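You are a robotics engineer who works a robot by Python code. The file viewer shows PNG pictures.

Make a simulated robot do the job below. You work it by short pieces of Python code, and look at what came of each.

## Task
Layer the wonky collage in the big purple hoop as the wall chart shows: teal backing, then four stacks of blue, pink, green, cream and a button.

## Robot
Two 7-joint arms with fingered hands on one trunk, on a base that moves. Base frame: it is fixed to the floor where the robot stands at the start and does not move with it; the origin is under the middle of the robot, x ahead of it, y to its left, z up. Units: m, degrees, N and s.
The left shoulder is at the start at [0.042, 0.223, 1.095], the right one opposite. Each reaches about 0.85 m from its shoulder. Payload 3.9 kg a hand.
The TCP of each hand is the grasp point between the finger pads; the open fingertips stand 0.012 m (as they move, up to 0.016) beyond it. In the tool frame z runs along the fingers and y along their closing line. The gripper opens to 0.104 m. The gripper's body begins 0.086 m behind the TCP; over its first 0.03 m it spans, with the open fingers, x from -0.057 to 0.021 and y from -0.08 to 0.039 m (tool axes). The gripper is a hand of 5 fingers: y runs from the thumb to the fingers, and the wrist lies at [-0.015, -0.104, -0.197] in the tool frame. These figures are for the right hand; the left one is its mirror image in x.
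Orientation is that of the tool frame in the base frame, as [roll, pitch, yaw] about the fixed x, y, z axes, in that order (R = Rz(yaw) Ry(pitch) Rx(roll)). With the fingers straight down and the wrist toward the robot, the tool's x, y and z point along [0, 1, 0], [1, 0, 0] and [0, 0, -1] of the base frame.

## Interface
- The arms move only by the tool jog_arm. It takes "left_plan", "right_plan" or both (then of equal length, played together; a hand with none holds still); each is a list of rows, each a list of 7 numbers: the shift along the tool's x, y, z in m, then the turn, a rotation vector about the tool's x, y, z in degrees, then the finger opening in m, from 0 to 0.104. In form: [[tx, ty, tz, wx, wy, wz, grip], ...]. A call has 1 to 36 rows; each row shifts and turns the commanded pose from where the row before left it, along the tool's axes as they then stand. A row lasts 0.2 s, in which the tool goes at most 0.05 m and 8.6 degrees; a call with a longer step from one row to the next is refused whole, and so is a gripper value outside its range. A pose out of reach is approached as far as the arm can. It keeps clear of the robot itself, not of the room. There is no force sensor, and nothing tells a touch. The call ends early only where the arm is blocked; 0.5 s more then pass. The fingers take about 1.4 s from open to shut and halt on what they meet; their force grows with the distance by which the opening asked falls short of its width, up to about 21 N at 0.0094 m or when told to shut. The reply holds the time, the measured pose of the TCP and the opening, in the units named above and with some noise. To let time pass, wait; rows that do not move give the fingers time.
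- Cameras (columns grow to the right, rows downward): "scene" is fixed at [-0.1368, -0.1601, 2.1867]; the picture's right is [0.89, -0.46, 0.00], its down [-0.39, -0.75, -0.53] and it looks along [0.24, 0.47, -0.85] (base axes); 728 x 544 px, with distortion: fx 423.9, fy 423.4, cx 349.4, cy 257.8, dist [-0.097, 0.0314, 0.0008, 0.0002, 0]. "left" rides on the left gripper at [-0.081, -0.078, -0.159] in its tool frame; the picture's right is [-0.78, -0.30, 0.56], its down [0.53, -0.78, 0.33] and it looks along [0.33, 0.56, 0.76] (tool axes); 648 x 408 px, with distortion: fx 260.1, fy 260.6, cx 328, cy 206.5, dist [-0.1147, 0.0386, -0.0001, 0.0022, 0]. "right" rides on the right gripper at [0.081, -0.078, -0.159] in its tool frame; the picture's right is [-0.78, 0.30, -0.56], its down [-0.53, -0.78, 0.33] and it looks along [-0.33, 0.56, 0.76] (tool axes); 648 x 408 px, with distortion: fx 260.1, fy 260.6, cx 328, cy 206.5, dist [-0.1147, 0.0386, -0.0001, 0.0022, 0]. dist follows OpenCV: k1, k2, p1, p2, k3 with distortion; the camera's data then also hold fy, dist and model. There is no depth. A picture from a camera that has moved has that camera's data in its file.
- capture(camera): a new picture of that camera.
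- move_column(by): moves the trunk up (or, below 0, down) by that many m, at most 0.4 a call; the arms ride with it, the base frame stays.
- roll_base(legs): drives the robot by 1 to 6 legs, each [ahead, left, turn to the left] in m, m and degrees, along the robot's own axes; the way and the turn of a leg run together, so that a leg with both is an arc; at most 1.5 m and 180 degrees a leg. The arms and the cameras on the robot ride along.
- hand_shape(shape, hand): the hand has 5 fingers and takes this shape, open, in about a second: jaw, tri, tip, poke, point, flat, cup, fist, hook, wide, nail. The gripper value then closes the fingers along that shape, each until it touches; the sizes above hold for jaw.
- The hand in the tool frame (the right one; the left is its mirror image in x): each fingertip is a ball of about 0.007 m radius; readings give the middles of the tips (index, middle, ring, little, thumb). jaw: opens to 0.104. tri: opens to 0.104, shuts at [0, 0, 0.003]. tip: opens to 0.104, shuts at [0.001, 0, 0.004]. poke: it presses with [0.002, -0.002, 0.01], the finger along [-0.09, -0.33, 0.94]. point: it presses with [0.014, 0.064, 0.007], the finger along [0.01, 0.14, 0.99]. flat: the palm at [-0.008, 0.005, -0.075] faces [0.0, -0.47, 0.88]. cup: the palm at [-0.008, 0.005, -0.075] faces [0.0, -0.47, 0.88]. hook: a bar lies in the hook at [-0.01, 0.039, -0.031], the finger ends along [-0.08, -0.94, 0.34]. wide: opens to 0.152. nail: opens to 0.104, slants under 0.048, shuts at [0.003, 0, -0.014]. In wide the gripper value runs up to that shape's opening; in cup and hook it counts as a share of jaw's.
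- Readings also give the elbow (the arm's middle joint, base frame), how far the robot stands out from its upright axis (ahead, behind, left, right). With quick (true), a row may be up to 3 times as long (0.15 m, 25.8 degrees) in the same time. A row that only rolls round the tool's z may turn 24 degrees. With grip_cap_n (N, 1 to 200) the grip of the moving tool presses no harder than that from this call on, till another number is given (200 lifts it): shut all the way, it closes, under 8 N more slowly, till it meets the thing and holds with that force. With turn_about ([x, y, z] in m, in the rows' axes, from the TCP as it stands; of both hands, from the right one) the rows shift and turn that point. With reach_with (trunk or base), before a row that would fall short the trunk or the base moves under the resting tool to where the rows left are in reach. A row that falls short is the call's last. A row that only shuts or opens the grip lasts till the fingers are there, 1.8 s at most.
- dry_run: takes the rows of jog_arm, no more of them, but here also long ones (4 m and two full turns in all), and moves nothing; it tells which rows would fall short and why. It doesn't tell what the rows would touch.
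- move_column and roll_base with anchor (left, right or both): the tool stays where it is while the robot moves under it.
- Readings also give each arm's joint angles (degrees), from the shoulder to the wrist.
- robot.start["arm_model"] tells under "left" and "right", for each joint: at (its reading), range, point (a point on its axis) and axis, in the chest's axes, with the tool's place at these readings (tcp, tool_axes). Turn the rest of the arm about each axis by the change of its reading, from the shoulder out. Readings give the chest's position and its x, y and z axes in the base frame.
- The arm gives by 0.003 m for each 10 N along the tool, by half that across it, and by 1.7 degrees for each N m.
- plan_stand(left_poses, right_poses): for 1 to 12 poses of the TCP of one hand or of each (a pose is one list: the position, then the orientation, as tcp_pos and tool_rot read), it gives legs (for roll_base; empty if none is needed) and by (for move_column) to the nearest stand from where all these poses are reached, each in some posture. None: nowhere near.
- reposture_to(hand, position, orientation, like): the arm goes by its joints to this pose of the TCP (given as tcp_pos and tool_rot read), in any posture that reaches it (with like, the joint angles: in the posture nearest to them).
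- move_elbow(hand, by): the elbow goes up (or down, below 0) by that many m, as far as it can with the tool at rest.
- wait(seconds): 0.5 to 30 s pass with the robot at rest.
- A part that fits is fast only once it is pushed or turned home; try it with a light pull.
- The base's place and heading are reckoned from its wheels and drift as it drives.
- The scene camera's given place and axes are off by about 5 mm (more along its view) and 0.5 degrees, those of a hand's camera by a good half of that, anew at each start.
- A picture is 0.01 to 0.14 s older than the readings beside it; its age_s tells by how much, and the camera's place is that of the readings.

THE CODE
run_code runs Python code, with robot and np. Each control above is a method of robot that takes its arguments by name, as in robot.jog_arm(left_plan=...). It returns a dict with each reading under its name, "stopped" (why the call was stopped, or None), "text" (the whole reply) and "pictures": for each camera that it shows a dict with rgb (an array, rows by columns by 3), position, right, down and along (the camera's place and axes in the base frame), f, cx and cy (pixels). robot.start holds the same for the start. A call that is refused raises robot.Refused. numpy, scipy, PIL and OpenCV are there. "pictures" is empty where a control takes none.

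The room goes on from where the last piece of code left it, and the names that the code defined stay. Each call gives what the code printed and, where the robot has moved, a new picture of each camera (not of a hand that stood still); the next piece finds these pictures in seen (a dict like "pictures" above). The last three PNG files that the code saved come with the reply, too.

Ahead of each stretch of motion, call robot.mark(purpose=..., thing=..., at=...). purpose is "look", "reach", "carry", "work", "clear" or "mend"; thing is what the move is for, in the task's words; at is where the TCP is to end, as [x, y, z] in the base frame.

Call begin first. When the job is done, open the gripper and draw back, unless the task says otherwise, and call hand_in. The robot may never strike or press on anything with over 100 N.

Request:
begin()

```text
The code runs in /workdir/runs/start0.
time: 0.0
left_tcp_pos: [0.3816, 0.3034, 1.0309]
left_tool_rot: [-179.9, 0.0, 90.0]
left_finger_gap: 0.1036
left_shape: jaw
left_fingertips: [[-0.0057, 0.0582, 0.0024], [0.0109, 0.0594, 0.0044], [0.0281, 0.0599, -0.0002], [0.0428, 0.0563, -0.0197], [-0.0003, -0.0592, 0.0023]]
left_joint angles: [59.6, 62.7, -11.4, 133.5, 74.4, -112.3, 47.1]
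left_elbow: [0.1784, 0.5127, 1.0174]
right_tcp_pos: [0.4356, -0.0251, 1.0057]
right_tool_rot: [-179.9, 0.1, 90.0]
right_finger_gap: 0.1036
right_shape: jaw
right_fingertips: [[0.0064, 0.0589, 0.0033], [-0.0103, 0.059, 0.0037], [-0.0276, 0.059, 0.0], [-0.0434, 0.0569, -0.0193], [0.0004, -0.0588, 0.0019]]
right_joint angles: [98.4, 22.1, -70.4, 118.3, -117.3, 108.4, -93.9]
right_elbow: [0.3534, -0.3319, 1.1107]
trunk travel left (down, up): [-0.215, 0.176]
robot x, y, heading: [0.0014, -0.0007, 0.2]
stands out: [0.512, 0.409, 0.594, 0.395]
chest position: [0.0031, 0.0011, 1.0981]
chest axes: [[0.9936, -0.0002, -0.1134], [0.0, 1.0, -0.0013], [0.1134, 0.0013, 0.9936]]
at 0 s; pictures: scene, right, left
```

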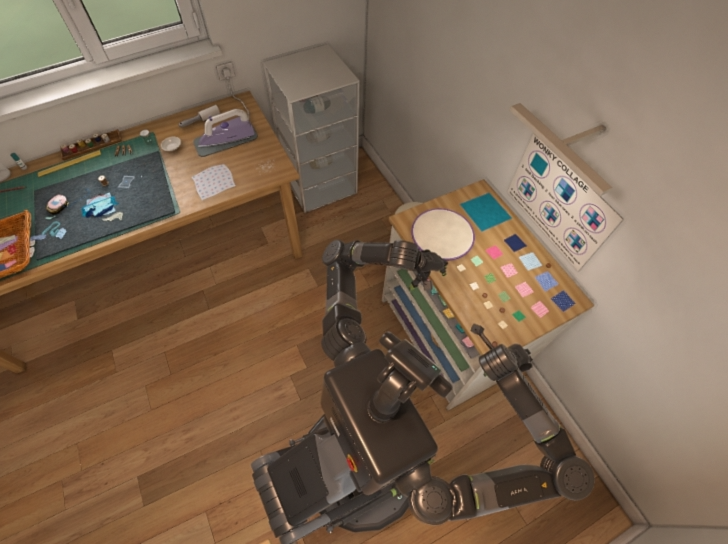

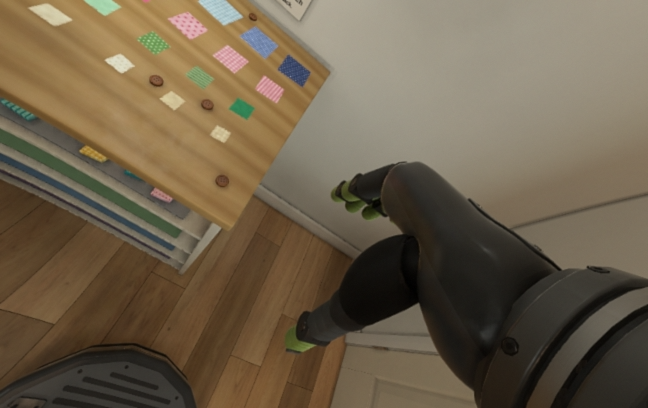

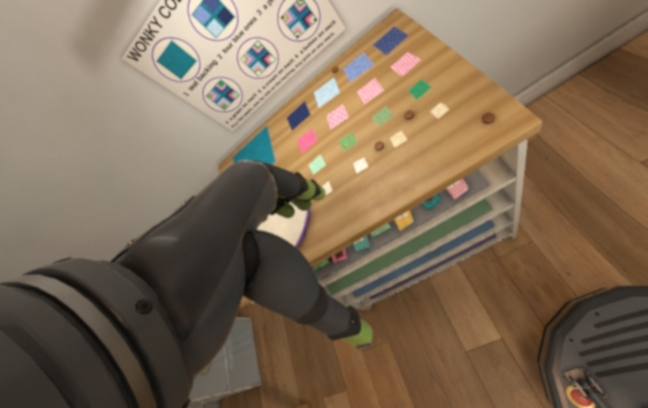

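```python
import cv2, json
from PIL import Image
print(robot.start.keys())
P=robot.start['pictures']
for k,v in P.items():
    print(k,{a:(b if a!='rgb' else b.shape) for a,b in v.items()})
def crop(img,x0,y0,x1,y1,s,name):
    c=img[y0:y1,x0:x1]
    c=cv2.resize(c,None,fx=s,fy=s,interpolation=cv2.INTER_CUBIC)
    Image.fromarray(c).save(name)
crop(P['scene']['rgb'],490,110,640,280,7,'a.png')
crop(P['scene']['rgb'],380,170,610,370,5,'b.png')
crop(P['left']['rgb'],110,0,370,140,5,'c.png')
print(robot.start['arm_model'])
print([m for m in dir(robot) if not m.startswith('_')])
```

```text
dict_keys(['stopped', 'text', 'time', 'left_tcp_pos', 'left_tool_rot', 'left_finger_gap', 'left_shape', 'left_fingertips', 'left_joint angles', 'left_elbow', 'right_tcp_pos', 'right_tool_rot', 'right_finger_gap', 'right_shape', 'right_fingertips', 'right_joint angles', 'right_elbow', 'trunk travel left (down, up)', 'robot x, y, heading', 'stands out', 'chest position', 'chest axes', 'pictures', 'arm_model'])
scene {'position': array([-0.1368, -0.1601,  2.1867]), 'right': array([ 0.8886, -0.4586,  0.    ]), 'down': array([-0.3879, -0.7515, -0.5337]), 'along': array([ 0.2448,  0.4742, -0.8457]), 'f': 423.9, 'cx': 349.4, 'cy': 257.8, 'fy': 423.4, 'dist': array([-0.097 ,  0.0314,  0.0008,  0.0002,  0.    ]), 'model': 'radial', 'age_s': 0.094, 'rgb': (544, 728, 3)}
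right {'position': array([0.3549, 0.0575, 1.165 ]), 'right': array([ 0.2972, -0.7747,  0.5582]), 'down': array([-0.7773, -0.5357, -0.3298]), 'along': array([ 0.5545, -0.3358, -0.7614]), 'f': 260.1, 'cx': 328.0, 'cy': 206.5, 'fy': 260.6, 'dist': array([-1.147e-01,  3.860e-02, -1.000e-04,  2.200e-03,  0.000e+00]), 'model': 'radial', 'age_s': 0.091, 'rgb': (408, 648, 3)}
left {'position': array([0.3028, 0.2226, 1.1915]), 'right': array([-0.2963, -0.7772, -0.5551]), 'down': array([-0.7777,  0.5338, -0.3321]), 'along': array([ 0.5545,  0.3333, -0.7625]), 'f': 260.1, 'cx': 328.0, 'cy': 206.5, 'fy': 260.6, 'dist': array([-1.147e-01,  3.860e-02, -1.000e-04,  2.200e-03,  0.000e+00]), 'model': 'radial', 'age_s': 0.114, 'rgb': (408, 648, 3)}
{'left': {'at': [59.58, 62.67, -11.39, 133.54, 74.45, -112.3, 47.09], 'range': [[-66.0, 170.0], [-23.0, 147.0], [-147.0, 147.0], [2.0, 144.0], [-164.0, 164.0], [-115.0, 115.0], [-172.0, 172.0]], 'point': [[0.0386, 0.1521, 0.0007], [0.0386, 0.2216, 0.0008], [0.0775, 0.3089, -0.0219], [0.1813, 0.5109, -0.0597], [0.2149, 0.4569, 0.0159], [0.2552, 0.3173, 0.1615], [0.293, 0.3174, 0.1216]], 'axis': [[0.0002, -1.0, -0.0013], [0.5053, -0.0011, 0.863], [-0.3961, -0.8887, 0.2308], [0.6519, -0.4492, -0.611], [-0.1959, 0.6786, -0.7079], [-0.531, -0.6803, -0.5052], [-0.6884, -0.0013, 0.7253]], 'slides': [False, False, False, False, False, False, False], 'tcp': [0.3813, 0.3026, -0.0227], 'tool_axes': [[-0.0004, 1.0, 0.0014], [0.9936, 0.0002, 0.1133], [0.1133, 0.0014, -0.9936]]}, 'right': {'at': [98.37, 22.09, -70.39, 118.33, -117.27, 108.37, -93.93], 'range': [[-66.0, 170.0], [-23.0, 147.0], [-147.0, 147.0], [2.0, 144.0], [-164.0, 164.0], [-115.0, 115.0], [-172.0, 172.0]], 'point': [[0.0387, -0.155, 0.0003], [0.0387, -0.2245, 0.0002], [0.1287, -0.2615, 0.0135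], [0.345, -0.3303, 0.0523], [0.3475, -0.237, 0.0849], [0.3125, -0.0424, 0.1414], [0.3504, -0.0423, 0.1015]], 'axis': [[0.0002, -1.0, -0.0013], [0.1467, 0.0013, -0.9892], [0.9166, -0.3761, 0.1354], [-0.263, -0.3122, 0.9129], [-0.1701, 0.9464, 0.2747], [-0.7237, 0.0692, -0.6866], [0.6883, 0.0013, -0.7254]], 'slides': [False, False, False, False, False, False, False], 'tcp': [0.4386, -0.0271, -0.0427], 'tool_axes': [[-0.0004, 1.0, 0.0014], [0.9936, 0.0003, 0.1132], [0.1132, 0.0014, -0.9936]]}}
['Refused', 'start']
at 0 s; pictures: a.png, b.png, c.png
```

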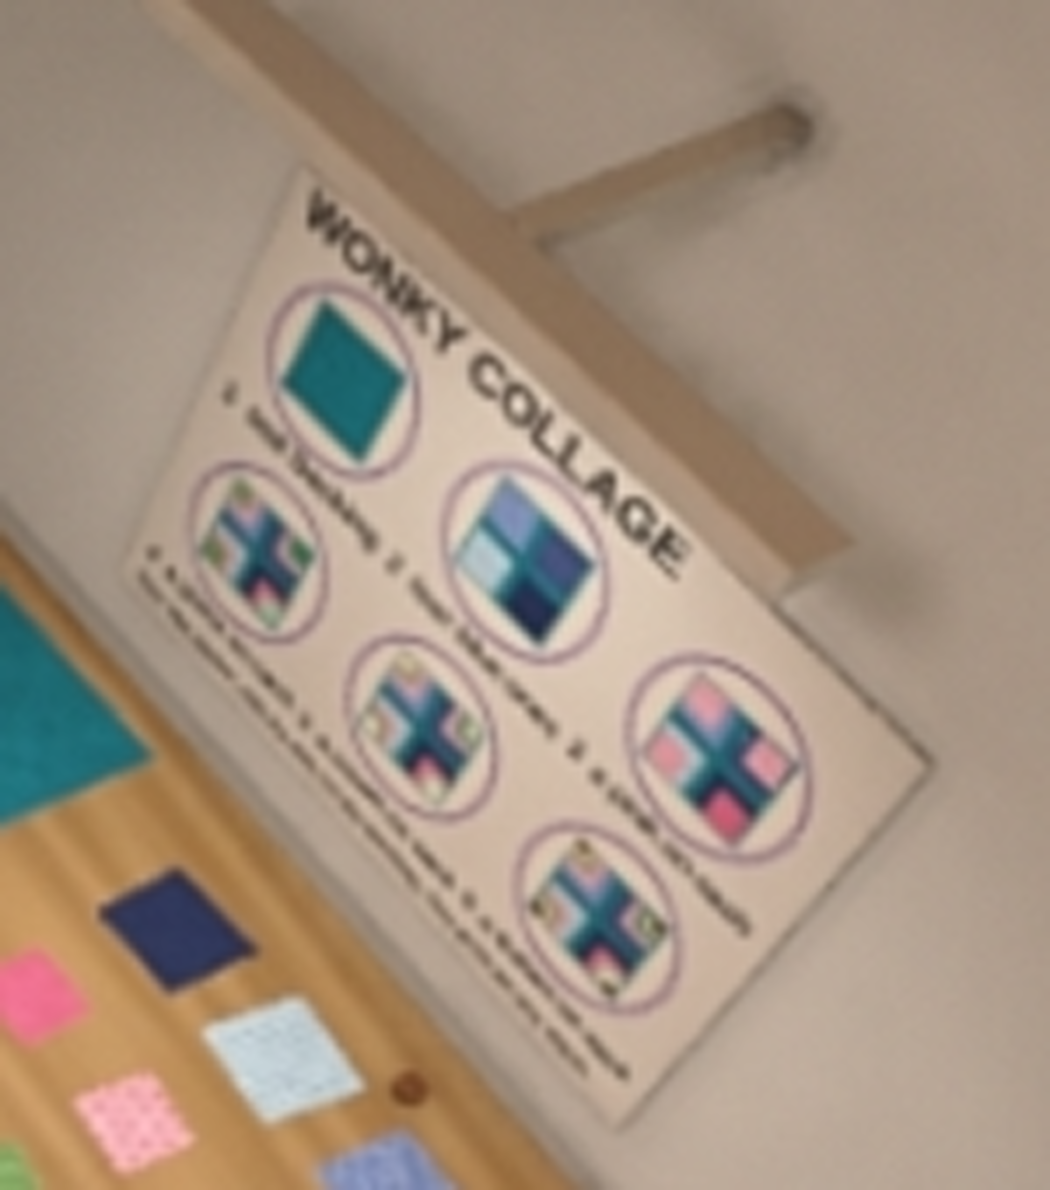

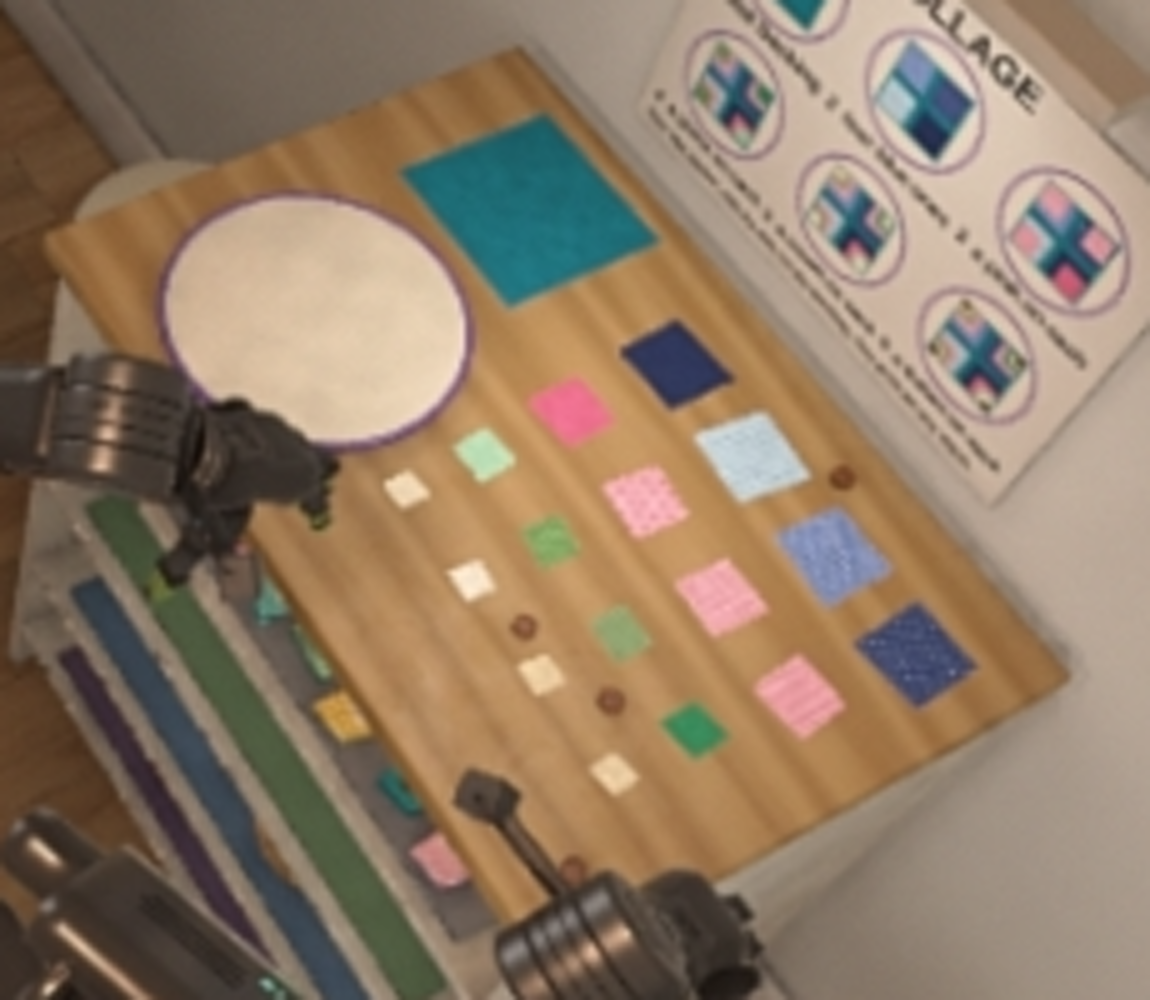

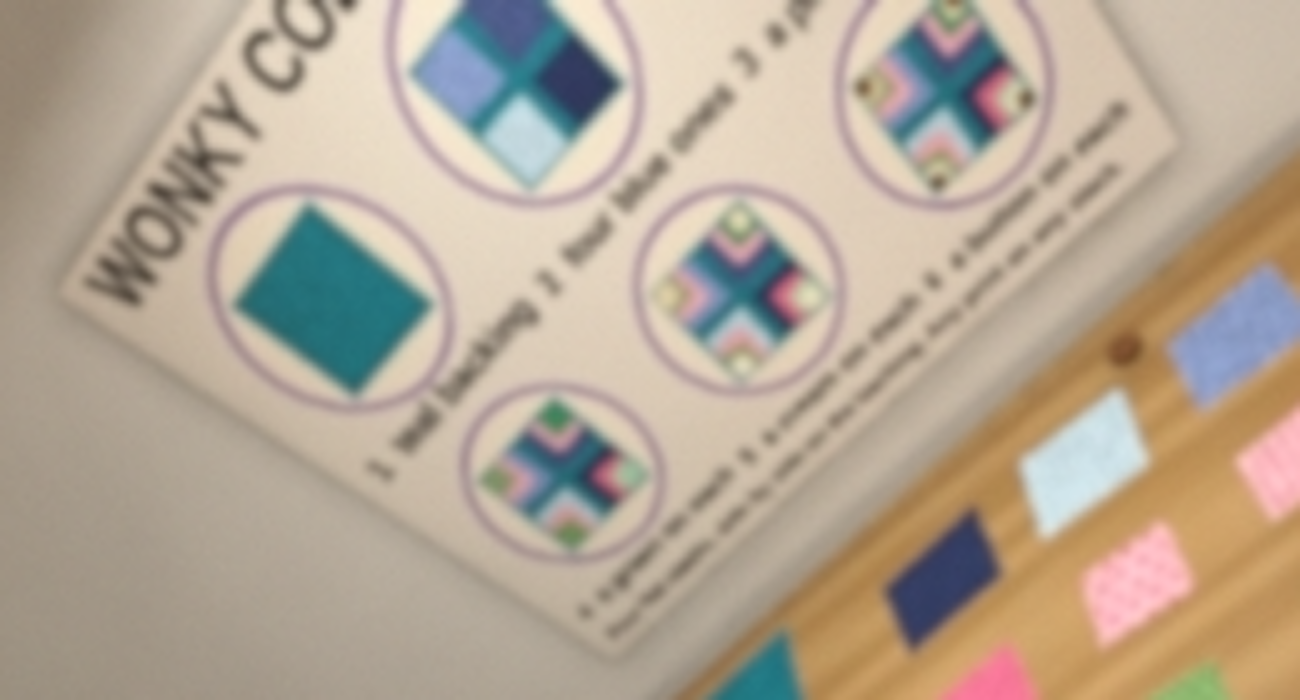

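```python
def avgcap(cam,n=8):
    ims=[]
    for i in range(n):
        r=robot.capture(camera=cam)
        p=r['pictures'][cam]
        ims.append(p['rgb'].astype(np.float32))
    p=dict(p); p['rgb']=np.clip(np.mean(ims,0),0,255).astype(np.uint8)
    return p
S0=avgcap('scene',12); L0=avgcap('left',12); R0=avgcap('right',12)
def KD(p):
    return np.array([[p['f'],0,p['cx']],[0,p.get('fy',p['f']),p['cy']],[0,0,1.]]),np.array(p['dist'],float)
def Rcam(p):
    M=np.array([p['right'],p['down'],p['along']],float)
    U,_,Vt=np.linalg.svd(M); return U@Vt
def ray(p,uv):
    K,D=KD(p)
    uv=np.array(uv,float).reshape(-1,1,2)
    n=cv2.undistortPointsIter(uv,K,D,None,None,(cv2.TERM_CRITERIA_COUNT|cv2.TERM_CRITERIA_EPS,50,1e-9)).reshape(-1,2)
    d=np.c_[n,np.ones(len(n))]@Rcam(p)
    return d/np.linalg.norm(d,axis=1,keepdims=True)
def onz(p,uv,z):
    d=ray(p,uv); o=np.array(p['position'])
    return o+d*((z-o[2])/d[:,2])[:,None]
def proj(p,X):
    X=np.array(X,float).reshape(-1,3)
    c=(X-np.array(p['position']))@Rcam(p).T
    x=c[:,0]/c[:,2]; y=c[:,1]/c[:,2]
    k1,k2,p1,p2,k3=p['dist']; r2=x*x+y*y
    f=1+k1*r2+k2*r2**2+k3*r2**3
    xd=x*f+2*p1*x*y+p2*(r2+2*x*x); yd=y*f+p1*(r2+2*y*y)+2*p2*x*y
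    uv=np.c_[xd*p['f']+p['cx'],yd*p.get('fy',p['f'])+p['cy']]
    uv[c[:,2]<=0.005]=-1e4
    return uv
def tri(obs):
    A=np.zeros((3,3));b=np.zeros(3)
    for p,uv in obs:
        d=ray(p,uv)[0];M=np.eye(3)-np.outer(d,d);A+=M;b+=M@np.array(p['position'])
    X=np.linalg.solve(A,b)
    return X,[np.round(proj(p,X)[0]-uv,1) for p,uv in obs]
# buttons
for o in [[(S0,(484.8,295.4)),(R0,(156,80.5)),(L0,(379.5,146))],[(S0,(502.2,310.2)),(R0,(207.5,104.5)),(L0,(409.5,116))],[(S0,(548.4,265.5)),(R0,(253,17)),(L0,(335,70))],[(R0,(222,181)),(L0,(488,118.5))],[(S0,(594,305.5)),(R0,(331,71)),(L0,(398,8))]]:
    print(tri(o))
src=np.float32([[533,133],[623.5,219],[578.5,272],[507,192]])
H=cv2.getPerspectiveTransform(src,np.float32([[30,30],[1230,30],[1230,930],[30,930]]))
Image.fromarray(cv2.warpPerspective(S0['rgb'],H,(1260,960),flags=cv2.INTER_LANCZOS4)).save('a.png')
crop(R0['rgb'],0,0,340,240,4,'b.png')
crop(L0['rgb'],200,0,560,270,4,'c.png')
```

```text
(array([0.64332625, 0.24755978, 0.78648478]), [array([ 0. , -0.6]), array([ 0.5, -1.1]), array([1.8, 0.8])])
(array([0.66818408, 0.16879787, 0.77980664]), [array([ 0.2, -0.5]), array([ 0. , -0.4]), array([1.3, 0.5])])
(array([0.95013498, 0.23606498, 0.78753254]), [array([-0.1, -0.7]), array([ 0.1, -0.6]), array([1.4, 0.2])])
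(array([0.56354315, 0.0747276 , 0.77689197]), [array([ 0.7, -1.8]), array([1.5, 1.2])])
(array([0.99264814, 0.01898103, 0.78384537]), [array([-0. , -0.9]), array([-0.3,  0.9]), array([ 0.6, -0.6])])
at 0 s; pictures: a.png, b.png, c.png
```

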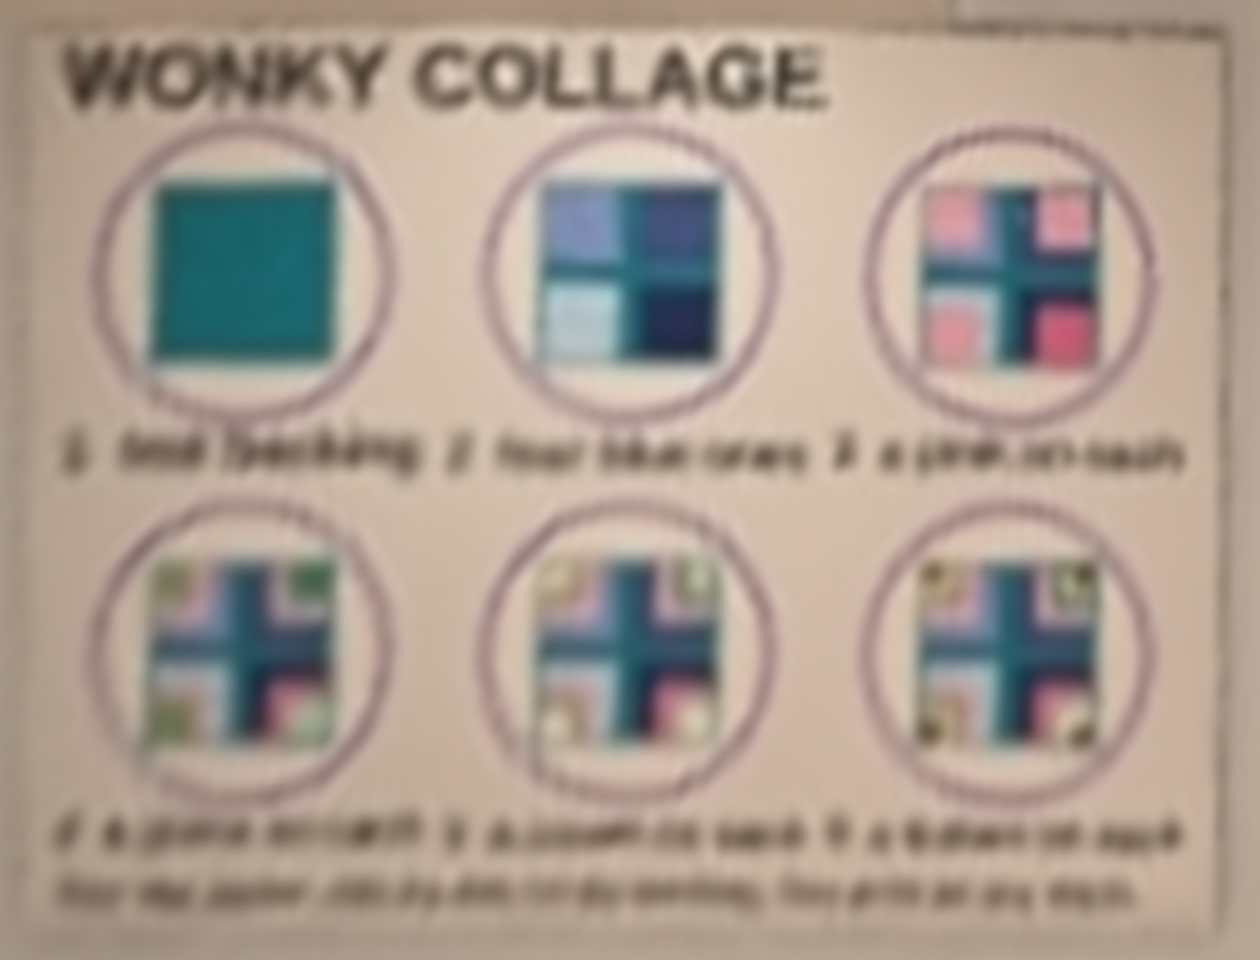

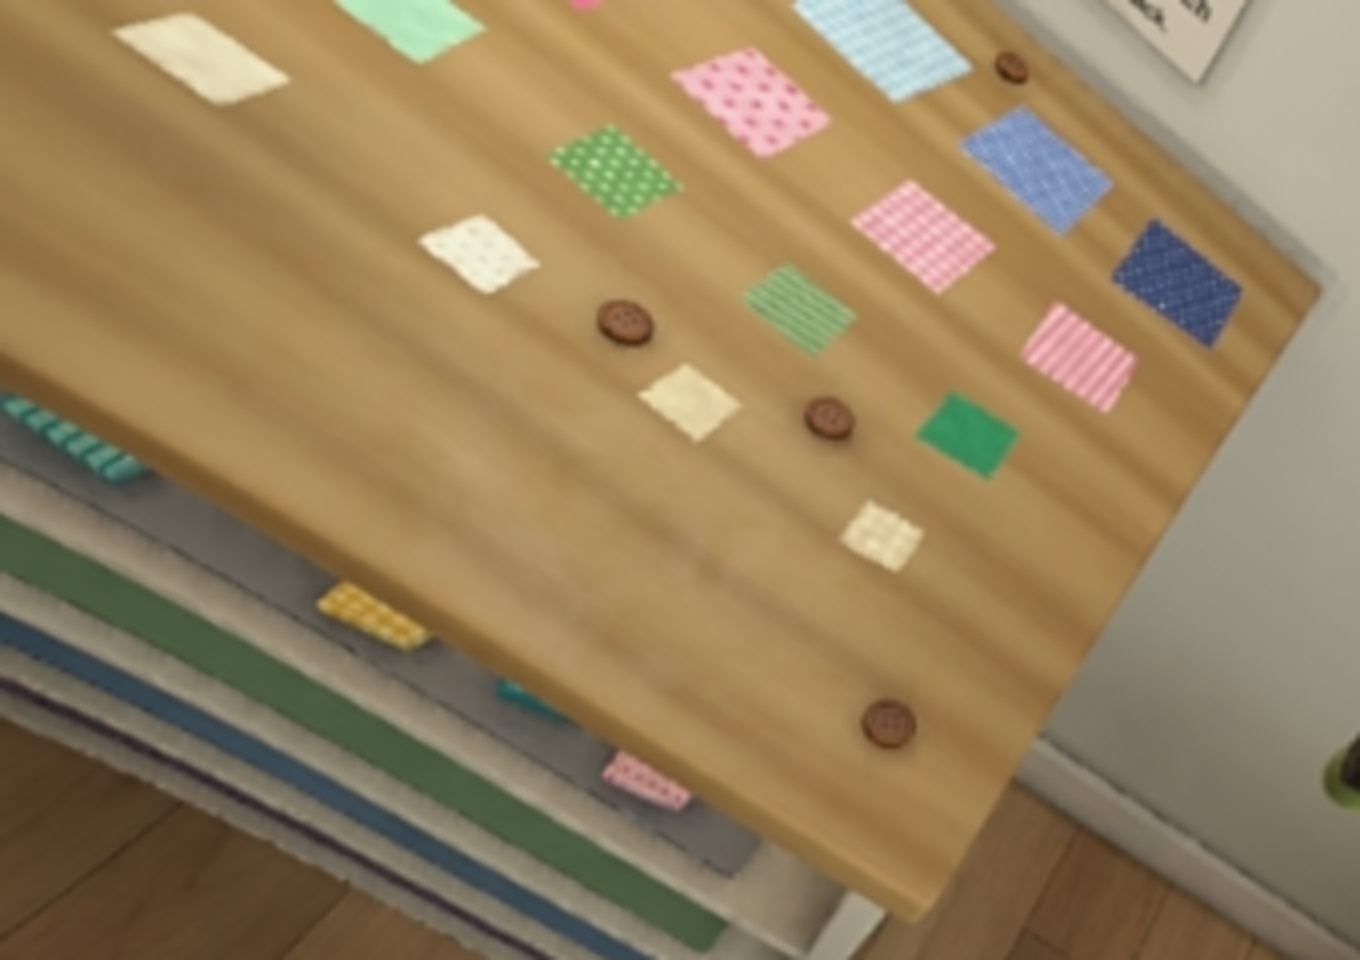

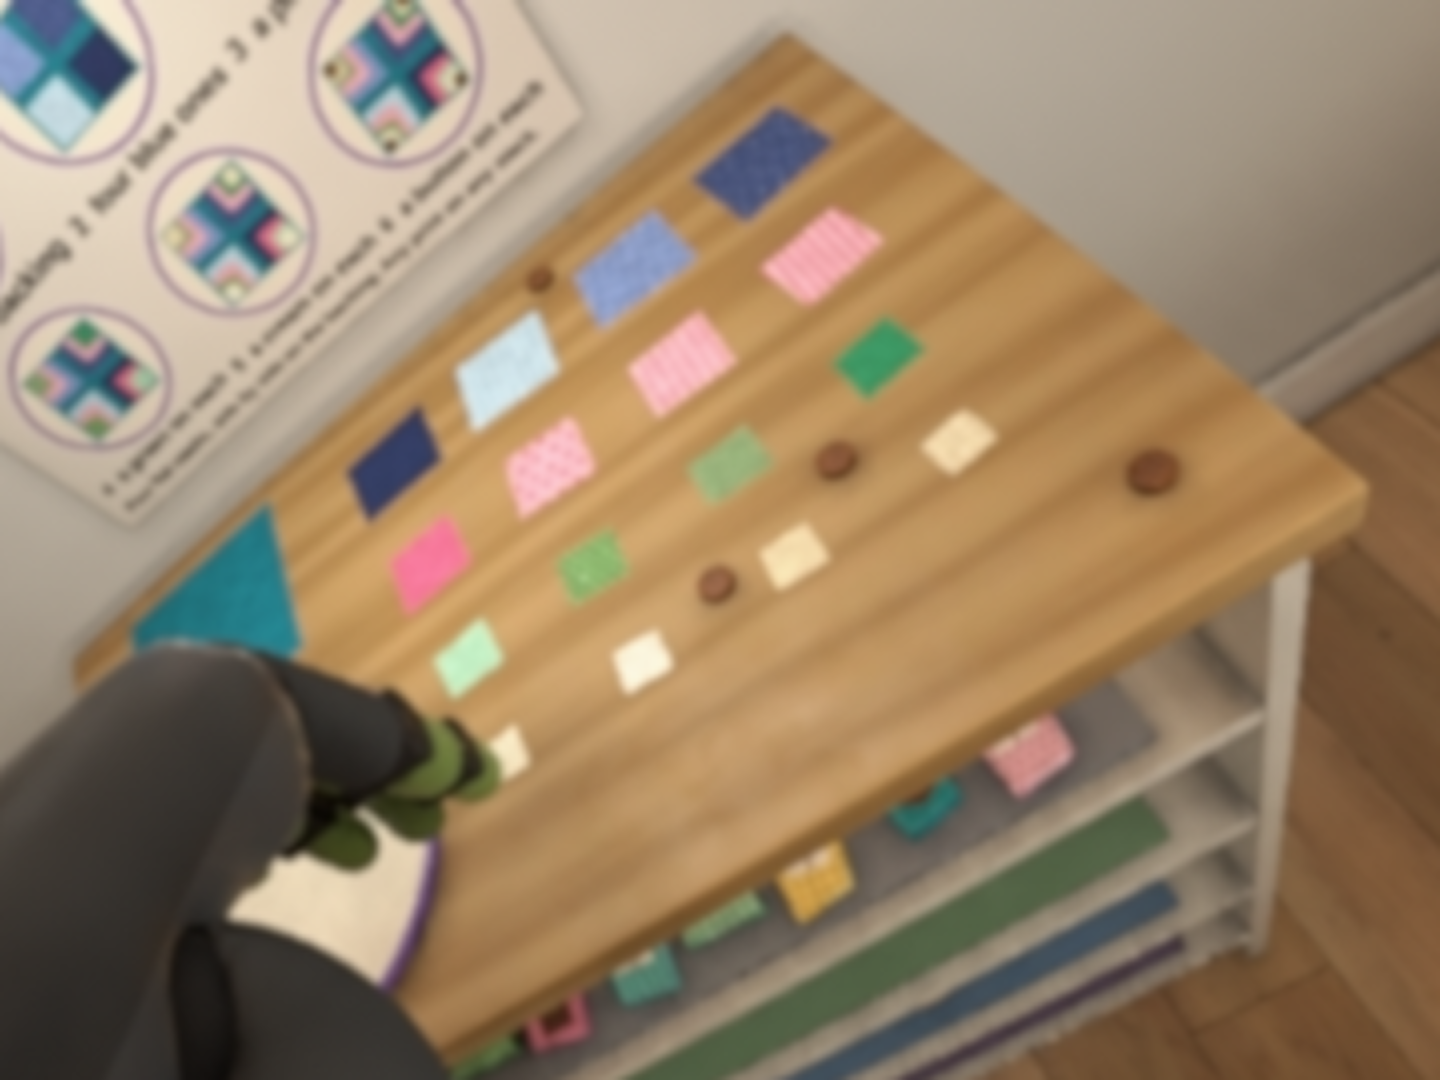

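```python
def ortho(p,z,x0,x1,y0,y1,res=0.0007,grid=0.05,name=None,pts=None):
    # image up=+x, right=-y
    xs=np.arange(x1,x0,-res); ys=np.arange(y1,y0,-res)
    Y,X=np.meshgrid(ys,xs)
    W=np.c_[X.ravel(),Y.ravel(),np.full(X.size,z)]
    uv=proj(p,W)
    c=(W-np.array(p['position']))@Rcam(p).T
    bad=(np.hypot(c[:,0],c[:,1])>2.0*c[:,2]); uv[bad]=-1e4
    uv=uv.astype(np.float32)
    im=cv2.remap(p['rgb'],uv[:,0].reshape(X.shape),uv[:,1].reshape(X.shape),cv2.INTER_CUBIC)
    if grid:
        im=im.copy(); ov=im.copy()
        for x in np.arange(np.ceil(x0/grid)*grid,x1,grid):
            r=int(round((x1-x)/res)); cv2.line(ov,(0,r),(im.shape[1],r),(255,255,255),1)
        for y in np.arange(np.ceil(y0/grid)*grid,y1,grid):
            c_=int(round((y1-y)/res)); cv2.line(ov,(c_,0),(c_,im.shape[0]),(255,255,255),1)
        im=cv2.addWeighted(im,0.75,ov,0.25,0)
        for x in np.arange(np.ceil(x0/grid)*grid,x1,grid):
            r=int(round((x1-x)/res)); cv2.putText(im,'%.2f'%x,(2,r-2),0,0.45,(255,255,0),1)
        for y in np.arange(np.ceil(y0/grid)*grid,y1,grid):
            c_=int(round((y1-y)/res)); cv2.putText(im,'%.2f'%y,(c_+2,12),0,0.45,(255,255,0),1)
    if pts is not None:
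        for q in pts:
            cv2.drawMarker(im,(int(round((y1-q[1])/res)),int(round((x1-q[0])/res))),(255,0,0),cv2.MARKER_CROSS,10,1)
    if name: Image.fromarray(im).save(name)
    return im
ortho(S0,0.78,0.45,1.06,-0.05,0.85,name='a.png');ortho(R0,0.78,0.45,1.06,-0.05,0.85,name='b.png');ortho(L0,0.78,0.45,1.06,-0.05,0.85,name='c.png')
```

```text
at 0 s; pictures: a.png, b.png, c.png
```

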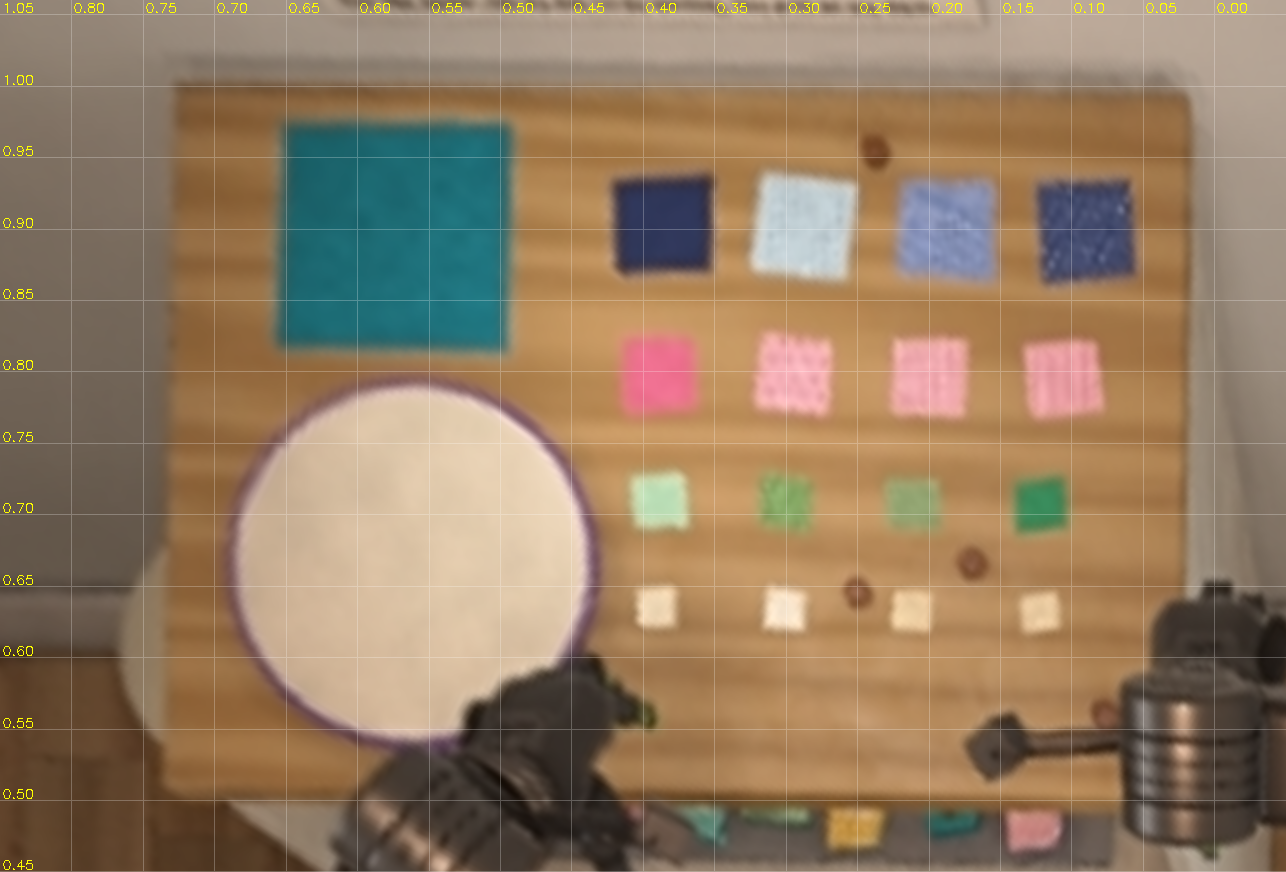

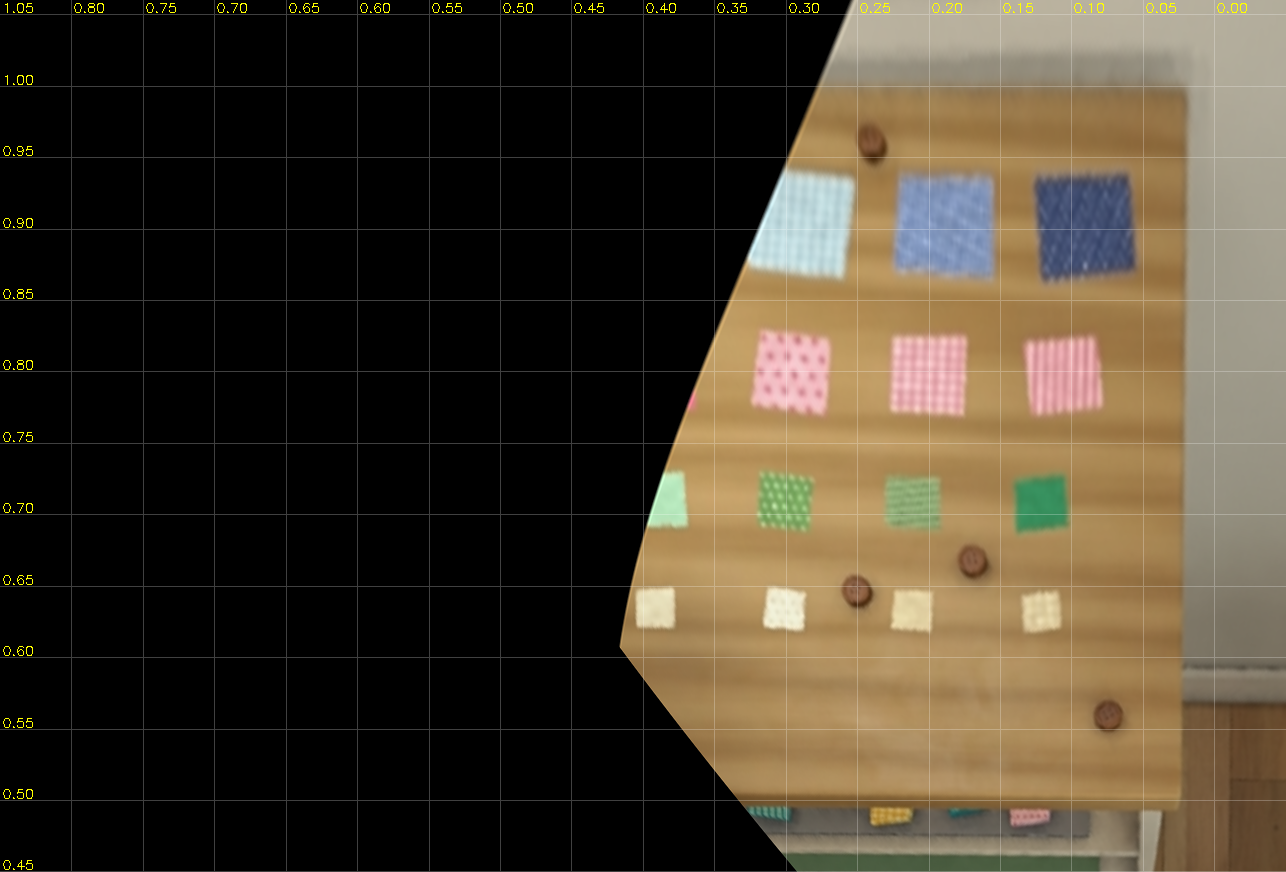

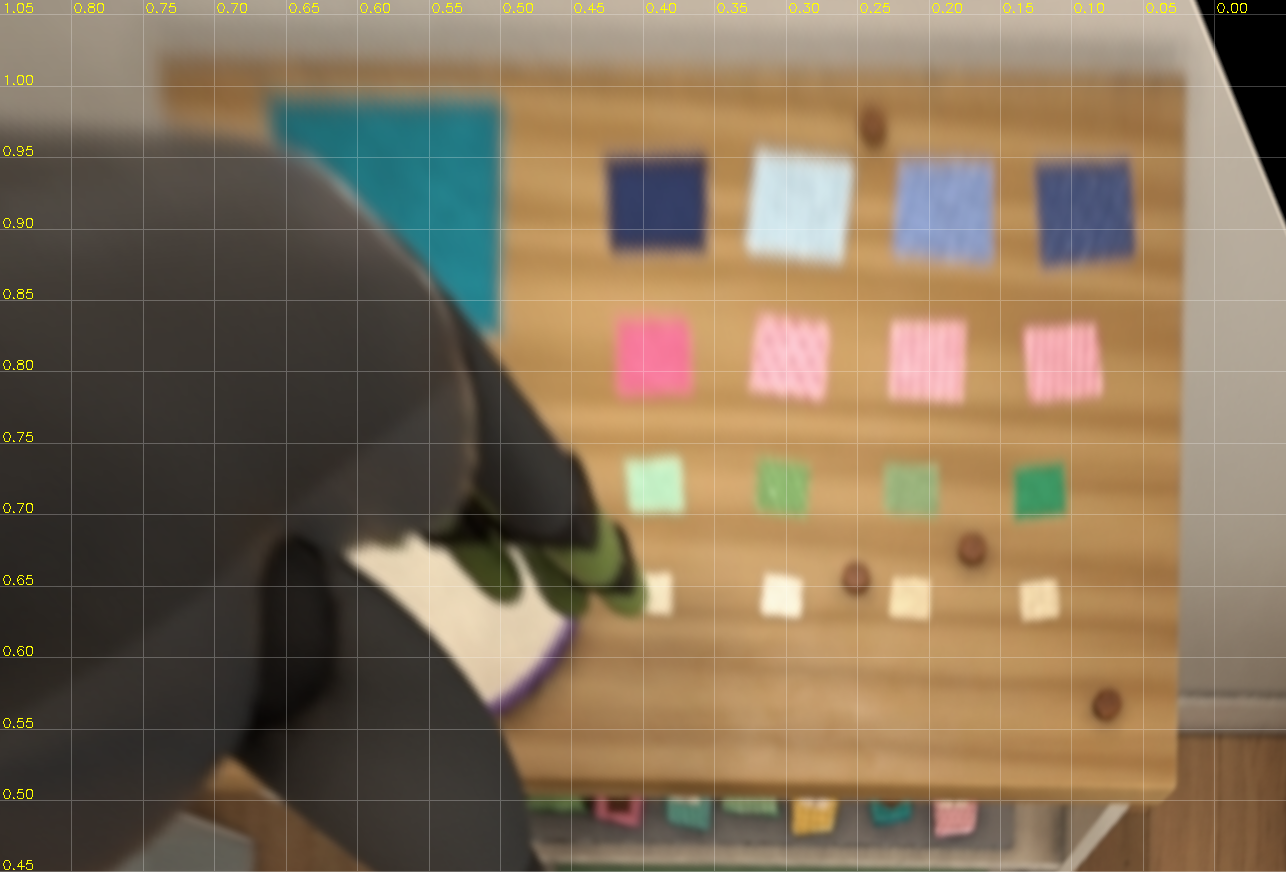

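```python
rot=[180,0,90]
pts=[(0.90,0.574),(0.62,0.60),(0.62,0.52),(0.705,0.60),(0.90,0.385),(0.90,0.09),(0.955,0.237),(0.56,0.075),(0.635,0.12),(0.635,0.39)]
poses=[[x,y,0.79]+rot for x,y in pts]+[[0.9,0.09,0.87]+rot,[0.62,0.6,0.87]+rot]
for kw in [dict(right_poses=poses),dict(left_poses=poses),dict(right_poses=poses,left_poses=[[0.83,0.63,0.79]+rot])]:
    try:
        r=robot.plan_stand(**kw); print(list(kw),r['text'])
    except Exception as e: print(e)
# base outline
for z in (0.1,0.2,0.3):
    print(z,np.round(onz(R0,[(100,345),(140,347),(170,362),(193,405),(30,375)],z),3).tolist(),np.round(onz(L0,[(540,360),(548,320),(570,297),(640,287)],z),3).tolist())
print('cabinet foot',tri([(R0,(181,272)),(L0,(515,237)),(S0,(449,406))]))
print('chart corners',tri([(S0,(578.5,271)),(L0,(346,29)),(R0,(299.5,20.5))]),tri([(S0,(507.5,192)),(L0,(232,132))]),tri([(S0,(533,133.5)),(L0,(122,59))]))
crop(S0['rgb'],230,200,620,544,3,'a.png')
```

```text
['right_poses'] legs: [[0.15, 0.375, 0.0], [0.0, 0.0, 30.0]]
by: -0.2
['left_poses'] legs: [[0.15, 0.15, 0.0], [0.0, 0.0, -30.0]]
by: -0.2
['right_poses', 'left_poses'] legs: [[0.15, 0.45, 0.0], [0.0, 0.0, 15.0]]
by: -0.2
0.1 [[0.223, 0.128, 0.1], [0.253, 0.027, 0.1], [0.243, -0.079, 0.1], [0.153, -0.211, 0.1], [0.127, 0.218, 0.1]] [[0.151, 0.215, 0.1], [0.24, 0.128, 0.1], [0.276, 0.036, 0.1], [0.242, -0.116, 0.1]]
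0.2 [[0.235, 0.121, 0.2], [0.262, 0.03, 0.2], [0.254, -0.066, 0.2], [0.172, -0.186, 0.2], [0.148, 0.203, 0.2]] [[0.165, 0.216, 0.2], [0.246, 0.137, 0.2], [0.278, 0.053, 0.2], [0.247, -0.085, 0.2]]
0.3 [[0.248, 0.115, 0.3], [0.272, 0.033, 0.3], [0.264, -0.053, 0.3], [0.191, -0.161, 0.3], [0.17, 0.188, 0.3]] [[0.179, 0.216, 0.3], [0.252, 0.145, 0.3], [0.281, 0.07, 0.3], [0.253, -0.054, 0.3]]
cabinet foot (array([0.52400281, 0.04239417, 0.03568809]), [array([-0.2, -0.8]), array([ 0.6, -0.2]), array([-0.3,  0.2])])
chart corners (array([1.01410822, 0.15222782, 0.82102749]), [array([-0.1, -0.7]), array([1.1, 0. ]), array([ 0.1, -0.1])]) (array([1.0018343 , 0.58681889, 0.83673868]), [array([-0.7, -0.5]), array([ 0.8, -0.9])]) (array([1.00864577, 0.59251839, 1.15009214]), [array([-0.1, -0. ]), array([ 0.1, -0.1])])
at 0 s; pictures: scene, a.png
```

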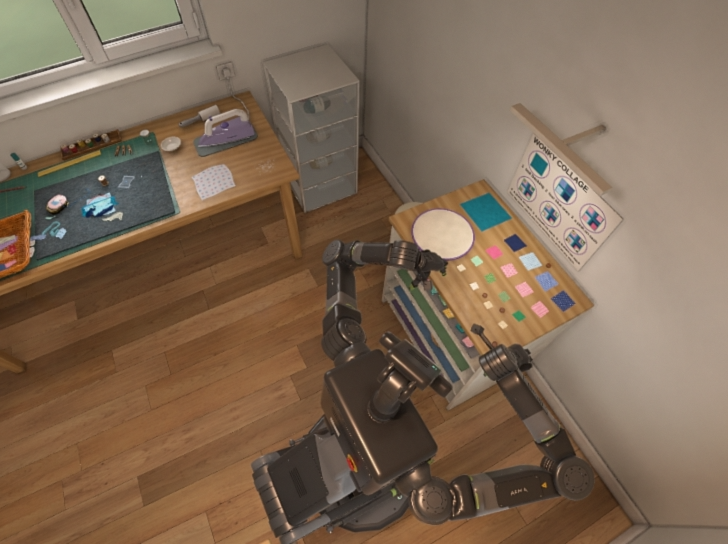

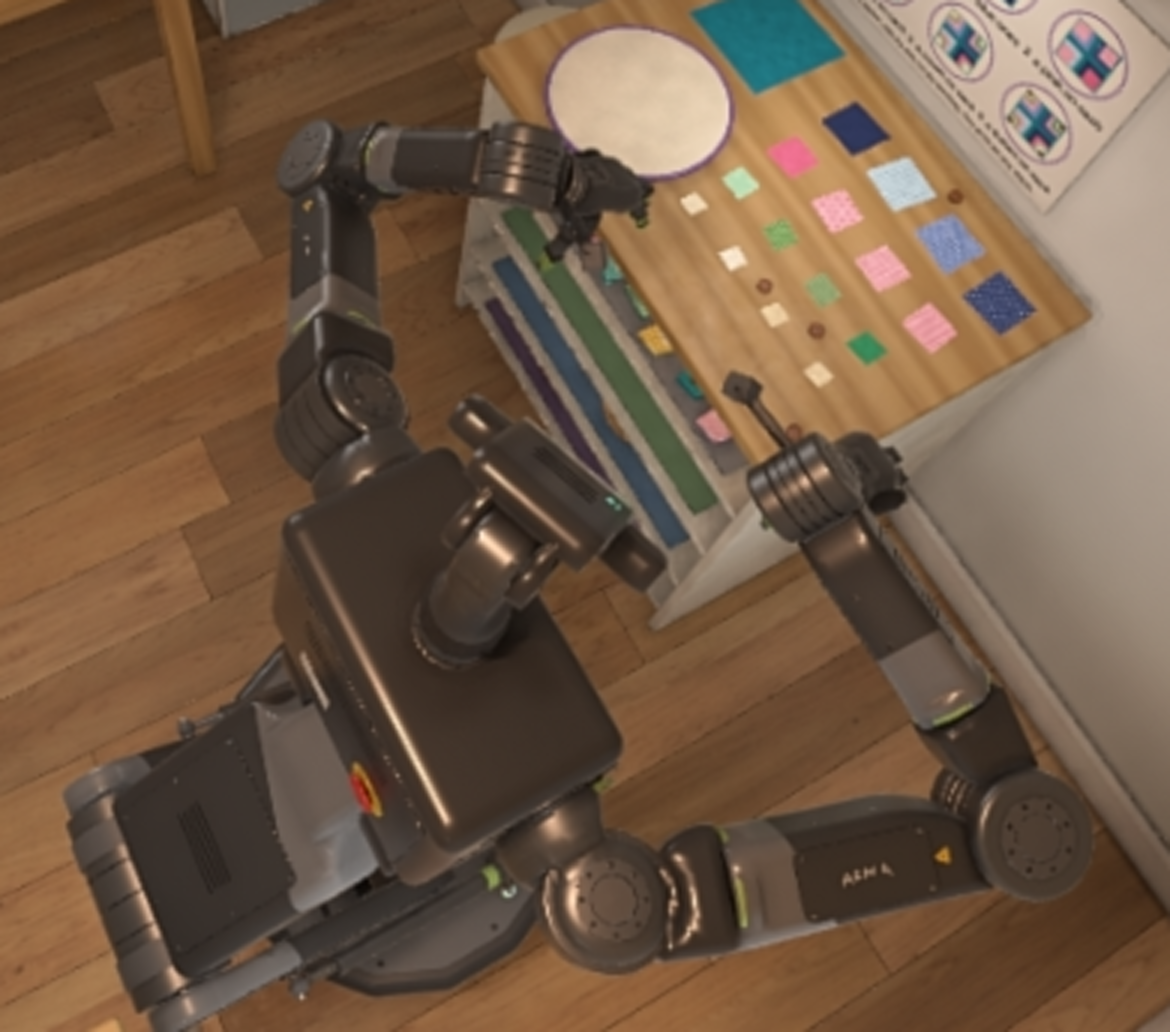

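```python
from scipy.spatial.transform import Rotation as Rot, Slerp
from scipy.optimize import least_squares
for x in (0.70,0.74,0.76,0.78,0.80,0.82,0.84,0.86,0.88,0.9,0.94):
    r=robot.plan_stand(right_poses=[[x,-0.21,0.79,180,0,90]]); print(x,r['text'].replace('\n',' '))
AM=robot.start['arm_model']
def fk(h,q):
    m=AM[h]; R=np.eye(3); t=np.zeros(3); pts=[]
    for a,p,q0,qi in zip(m['axis'],m['point'],m['at'],q):
        a=np.array(a)/np.linalg.norm(a); p=np.array(p)
        pts.append(R@p+t)
        Ri=Rot.from_rotvec(a*np.radians(qi-q0)).as_matrix()
        t=R@(p-Ri@p)+t; R=R@Ri
    return R@np.array(m['tcp'])+t, R@np.array(m['tool_axes']).T, pts
print(robot.dry_run(right_plan=[[0,0.33,0.215,0,0,0,0.1]])['text'])
print(robot.dry_run(right_plan=[[-0.2,0.40,0.215,0,0,0,0.1]])['text'])
```

```text
0.7 legs: [[0.075, 0.0, 0.0]] by: 0.0
0.74 legs: [[0.075, 0.0, 0.0]] by: -0.1
0.76 legs: [[0.075, 0.0, 0.0]] by: -0.1
0.78 legs: [[0.15, 0.0, 0.0]] by: 0.0
0.8 legs: [[0.075, 0.0, 0.0]] by: -0.2
0.82 legs: [[0.15, 0.0, 0.0]] by: -0.1
0.84 legs: [[0.15, 0.0, 0.0]] by: -0.1
0.86 legs: [[0.225, 0.0, 0.0]] by: 0.0
0.88 legs: [[0.15, 0.0, 0.0]] by: -0.2
0.9 legs: [[0.225, 0.0, 0.0]] by: -0.1
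0.94 legs: [[0.225, 0.0, 0.0]] by: -0.2
right hand would fall short: row 1 (row 1: the arm is stretched; short by 0.025 m and 0.0 degrees; the last pose is in reach with the trunk moved by -0.15 m; with reach_with the robot looks for a place from which the rows are in reach)
right fingertips at the last pose, as now bent (base frame): [[0.823, -0.019, 0.788], [0.824, -0.036, 0.787], [0.824, -0.053, 0.791], [0.822, -0.068, 0.81], [0.706, -0.025, 0.789]]
right hand would fall short: row 1 (row 1: joint 7 at its end (1 is at the shoulder); short by 0.078 m and 0.0 degrees; the last pose is in reach with the trunk moved by -0.15 m; with reach_with the robot looks for a place from which the rows are in reach)
right fingertips at the last pose, as now bent (base frame): [[0.893, -0.219, 0.788], [0.894, -0.236, 0.787], [0.894, -0.253, 0.791], [0.892, -0.268, 0.81], [0.776, -0.225, 0.789]]
at 0 s; pictures: scene
```

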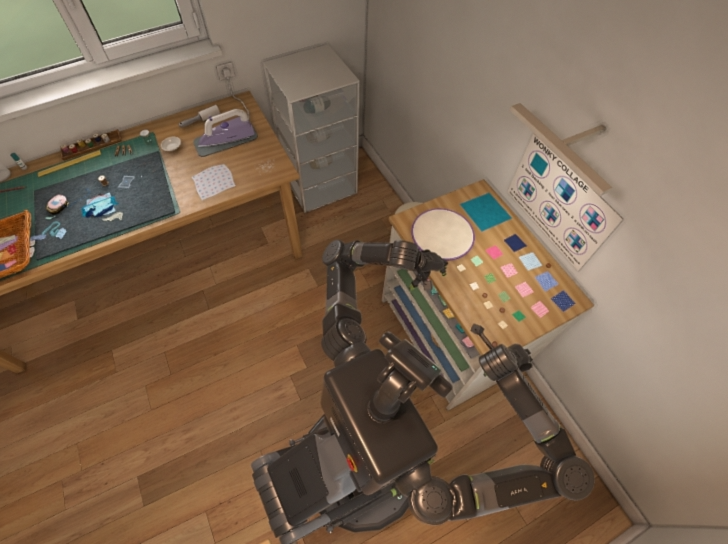

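```python
robot.mark(purpose="reach",thing="teal backing",at=[0.616,0.525,1.006])
r=robot.roll_base(legs=[[0.18,0.55,0]])
print(r['text']); ST=r
```

```text
time: 3.5
left_tcp_pos: [0.559, 0.8483, 1.0307]
left_tool_rot: [-179.9, -0.1, 90.0]
left_finger_gap: 0.1036
left_shape: jaw
left_fingertips: [[-0.0057, 0.0582, 0.0024], [0.0109, 0.0594, 0.0044], [0.0281, 0.0599, -0.0002], [0.0428, 0.0563, -0.0197], [-0.0003, -0.0592, 0.0023]]
left_joint angles: [59.8, 62.6, -11.5, 133.6, 74.5, -112.4, 47.3]
left_elbow: [0.3546, 1.0564, 1.0175]
right_tcp_pos: [0.614, 0.5197, 1.0058]
right_tool_rot: [-179.9, 0.0, 90.1]
right_finger_gap: 0.1036
right_shape: jaw
right_fingertips: [[0.0064, 0.0589, 0.0033], [-0.0103, 0.059, 0.0037], [-0.0276, 0.059, 0.0], [-0.0434, 0.0569, -0.0193], [0.0004, -0.0588, 0.0019]]
right_joint angles: [98.4, 22.2, -70.3, 118.4, -117.2, 108.4, -94.0]
right_elbow: [0.5332, 0.2119, 1.112]
trunk travel left (down, up): [-0.215, 0.176]
robot x, y, heading: [0.1813, 0.5425, 0.2]
stands out: [0.512, 0.409, 0.592, 0.397]
chest position: [0.1823, 0.5444, 1.0991]
chest axes: [[0.9936, 0.001, -0.113], [-0.001, 1.0, -0.0003], [0.113, 0.0004, 0.9936]]
at 4 s; pictures: scene, right, left
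```

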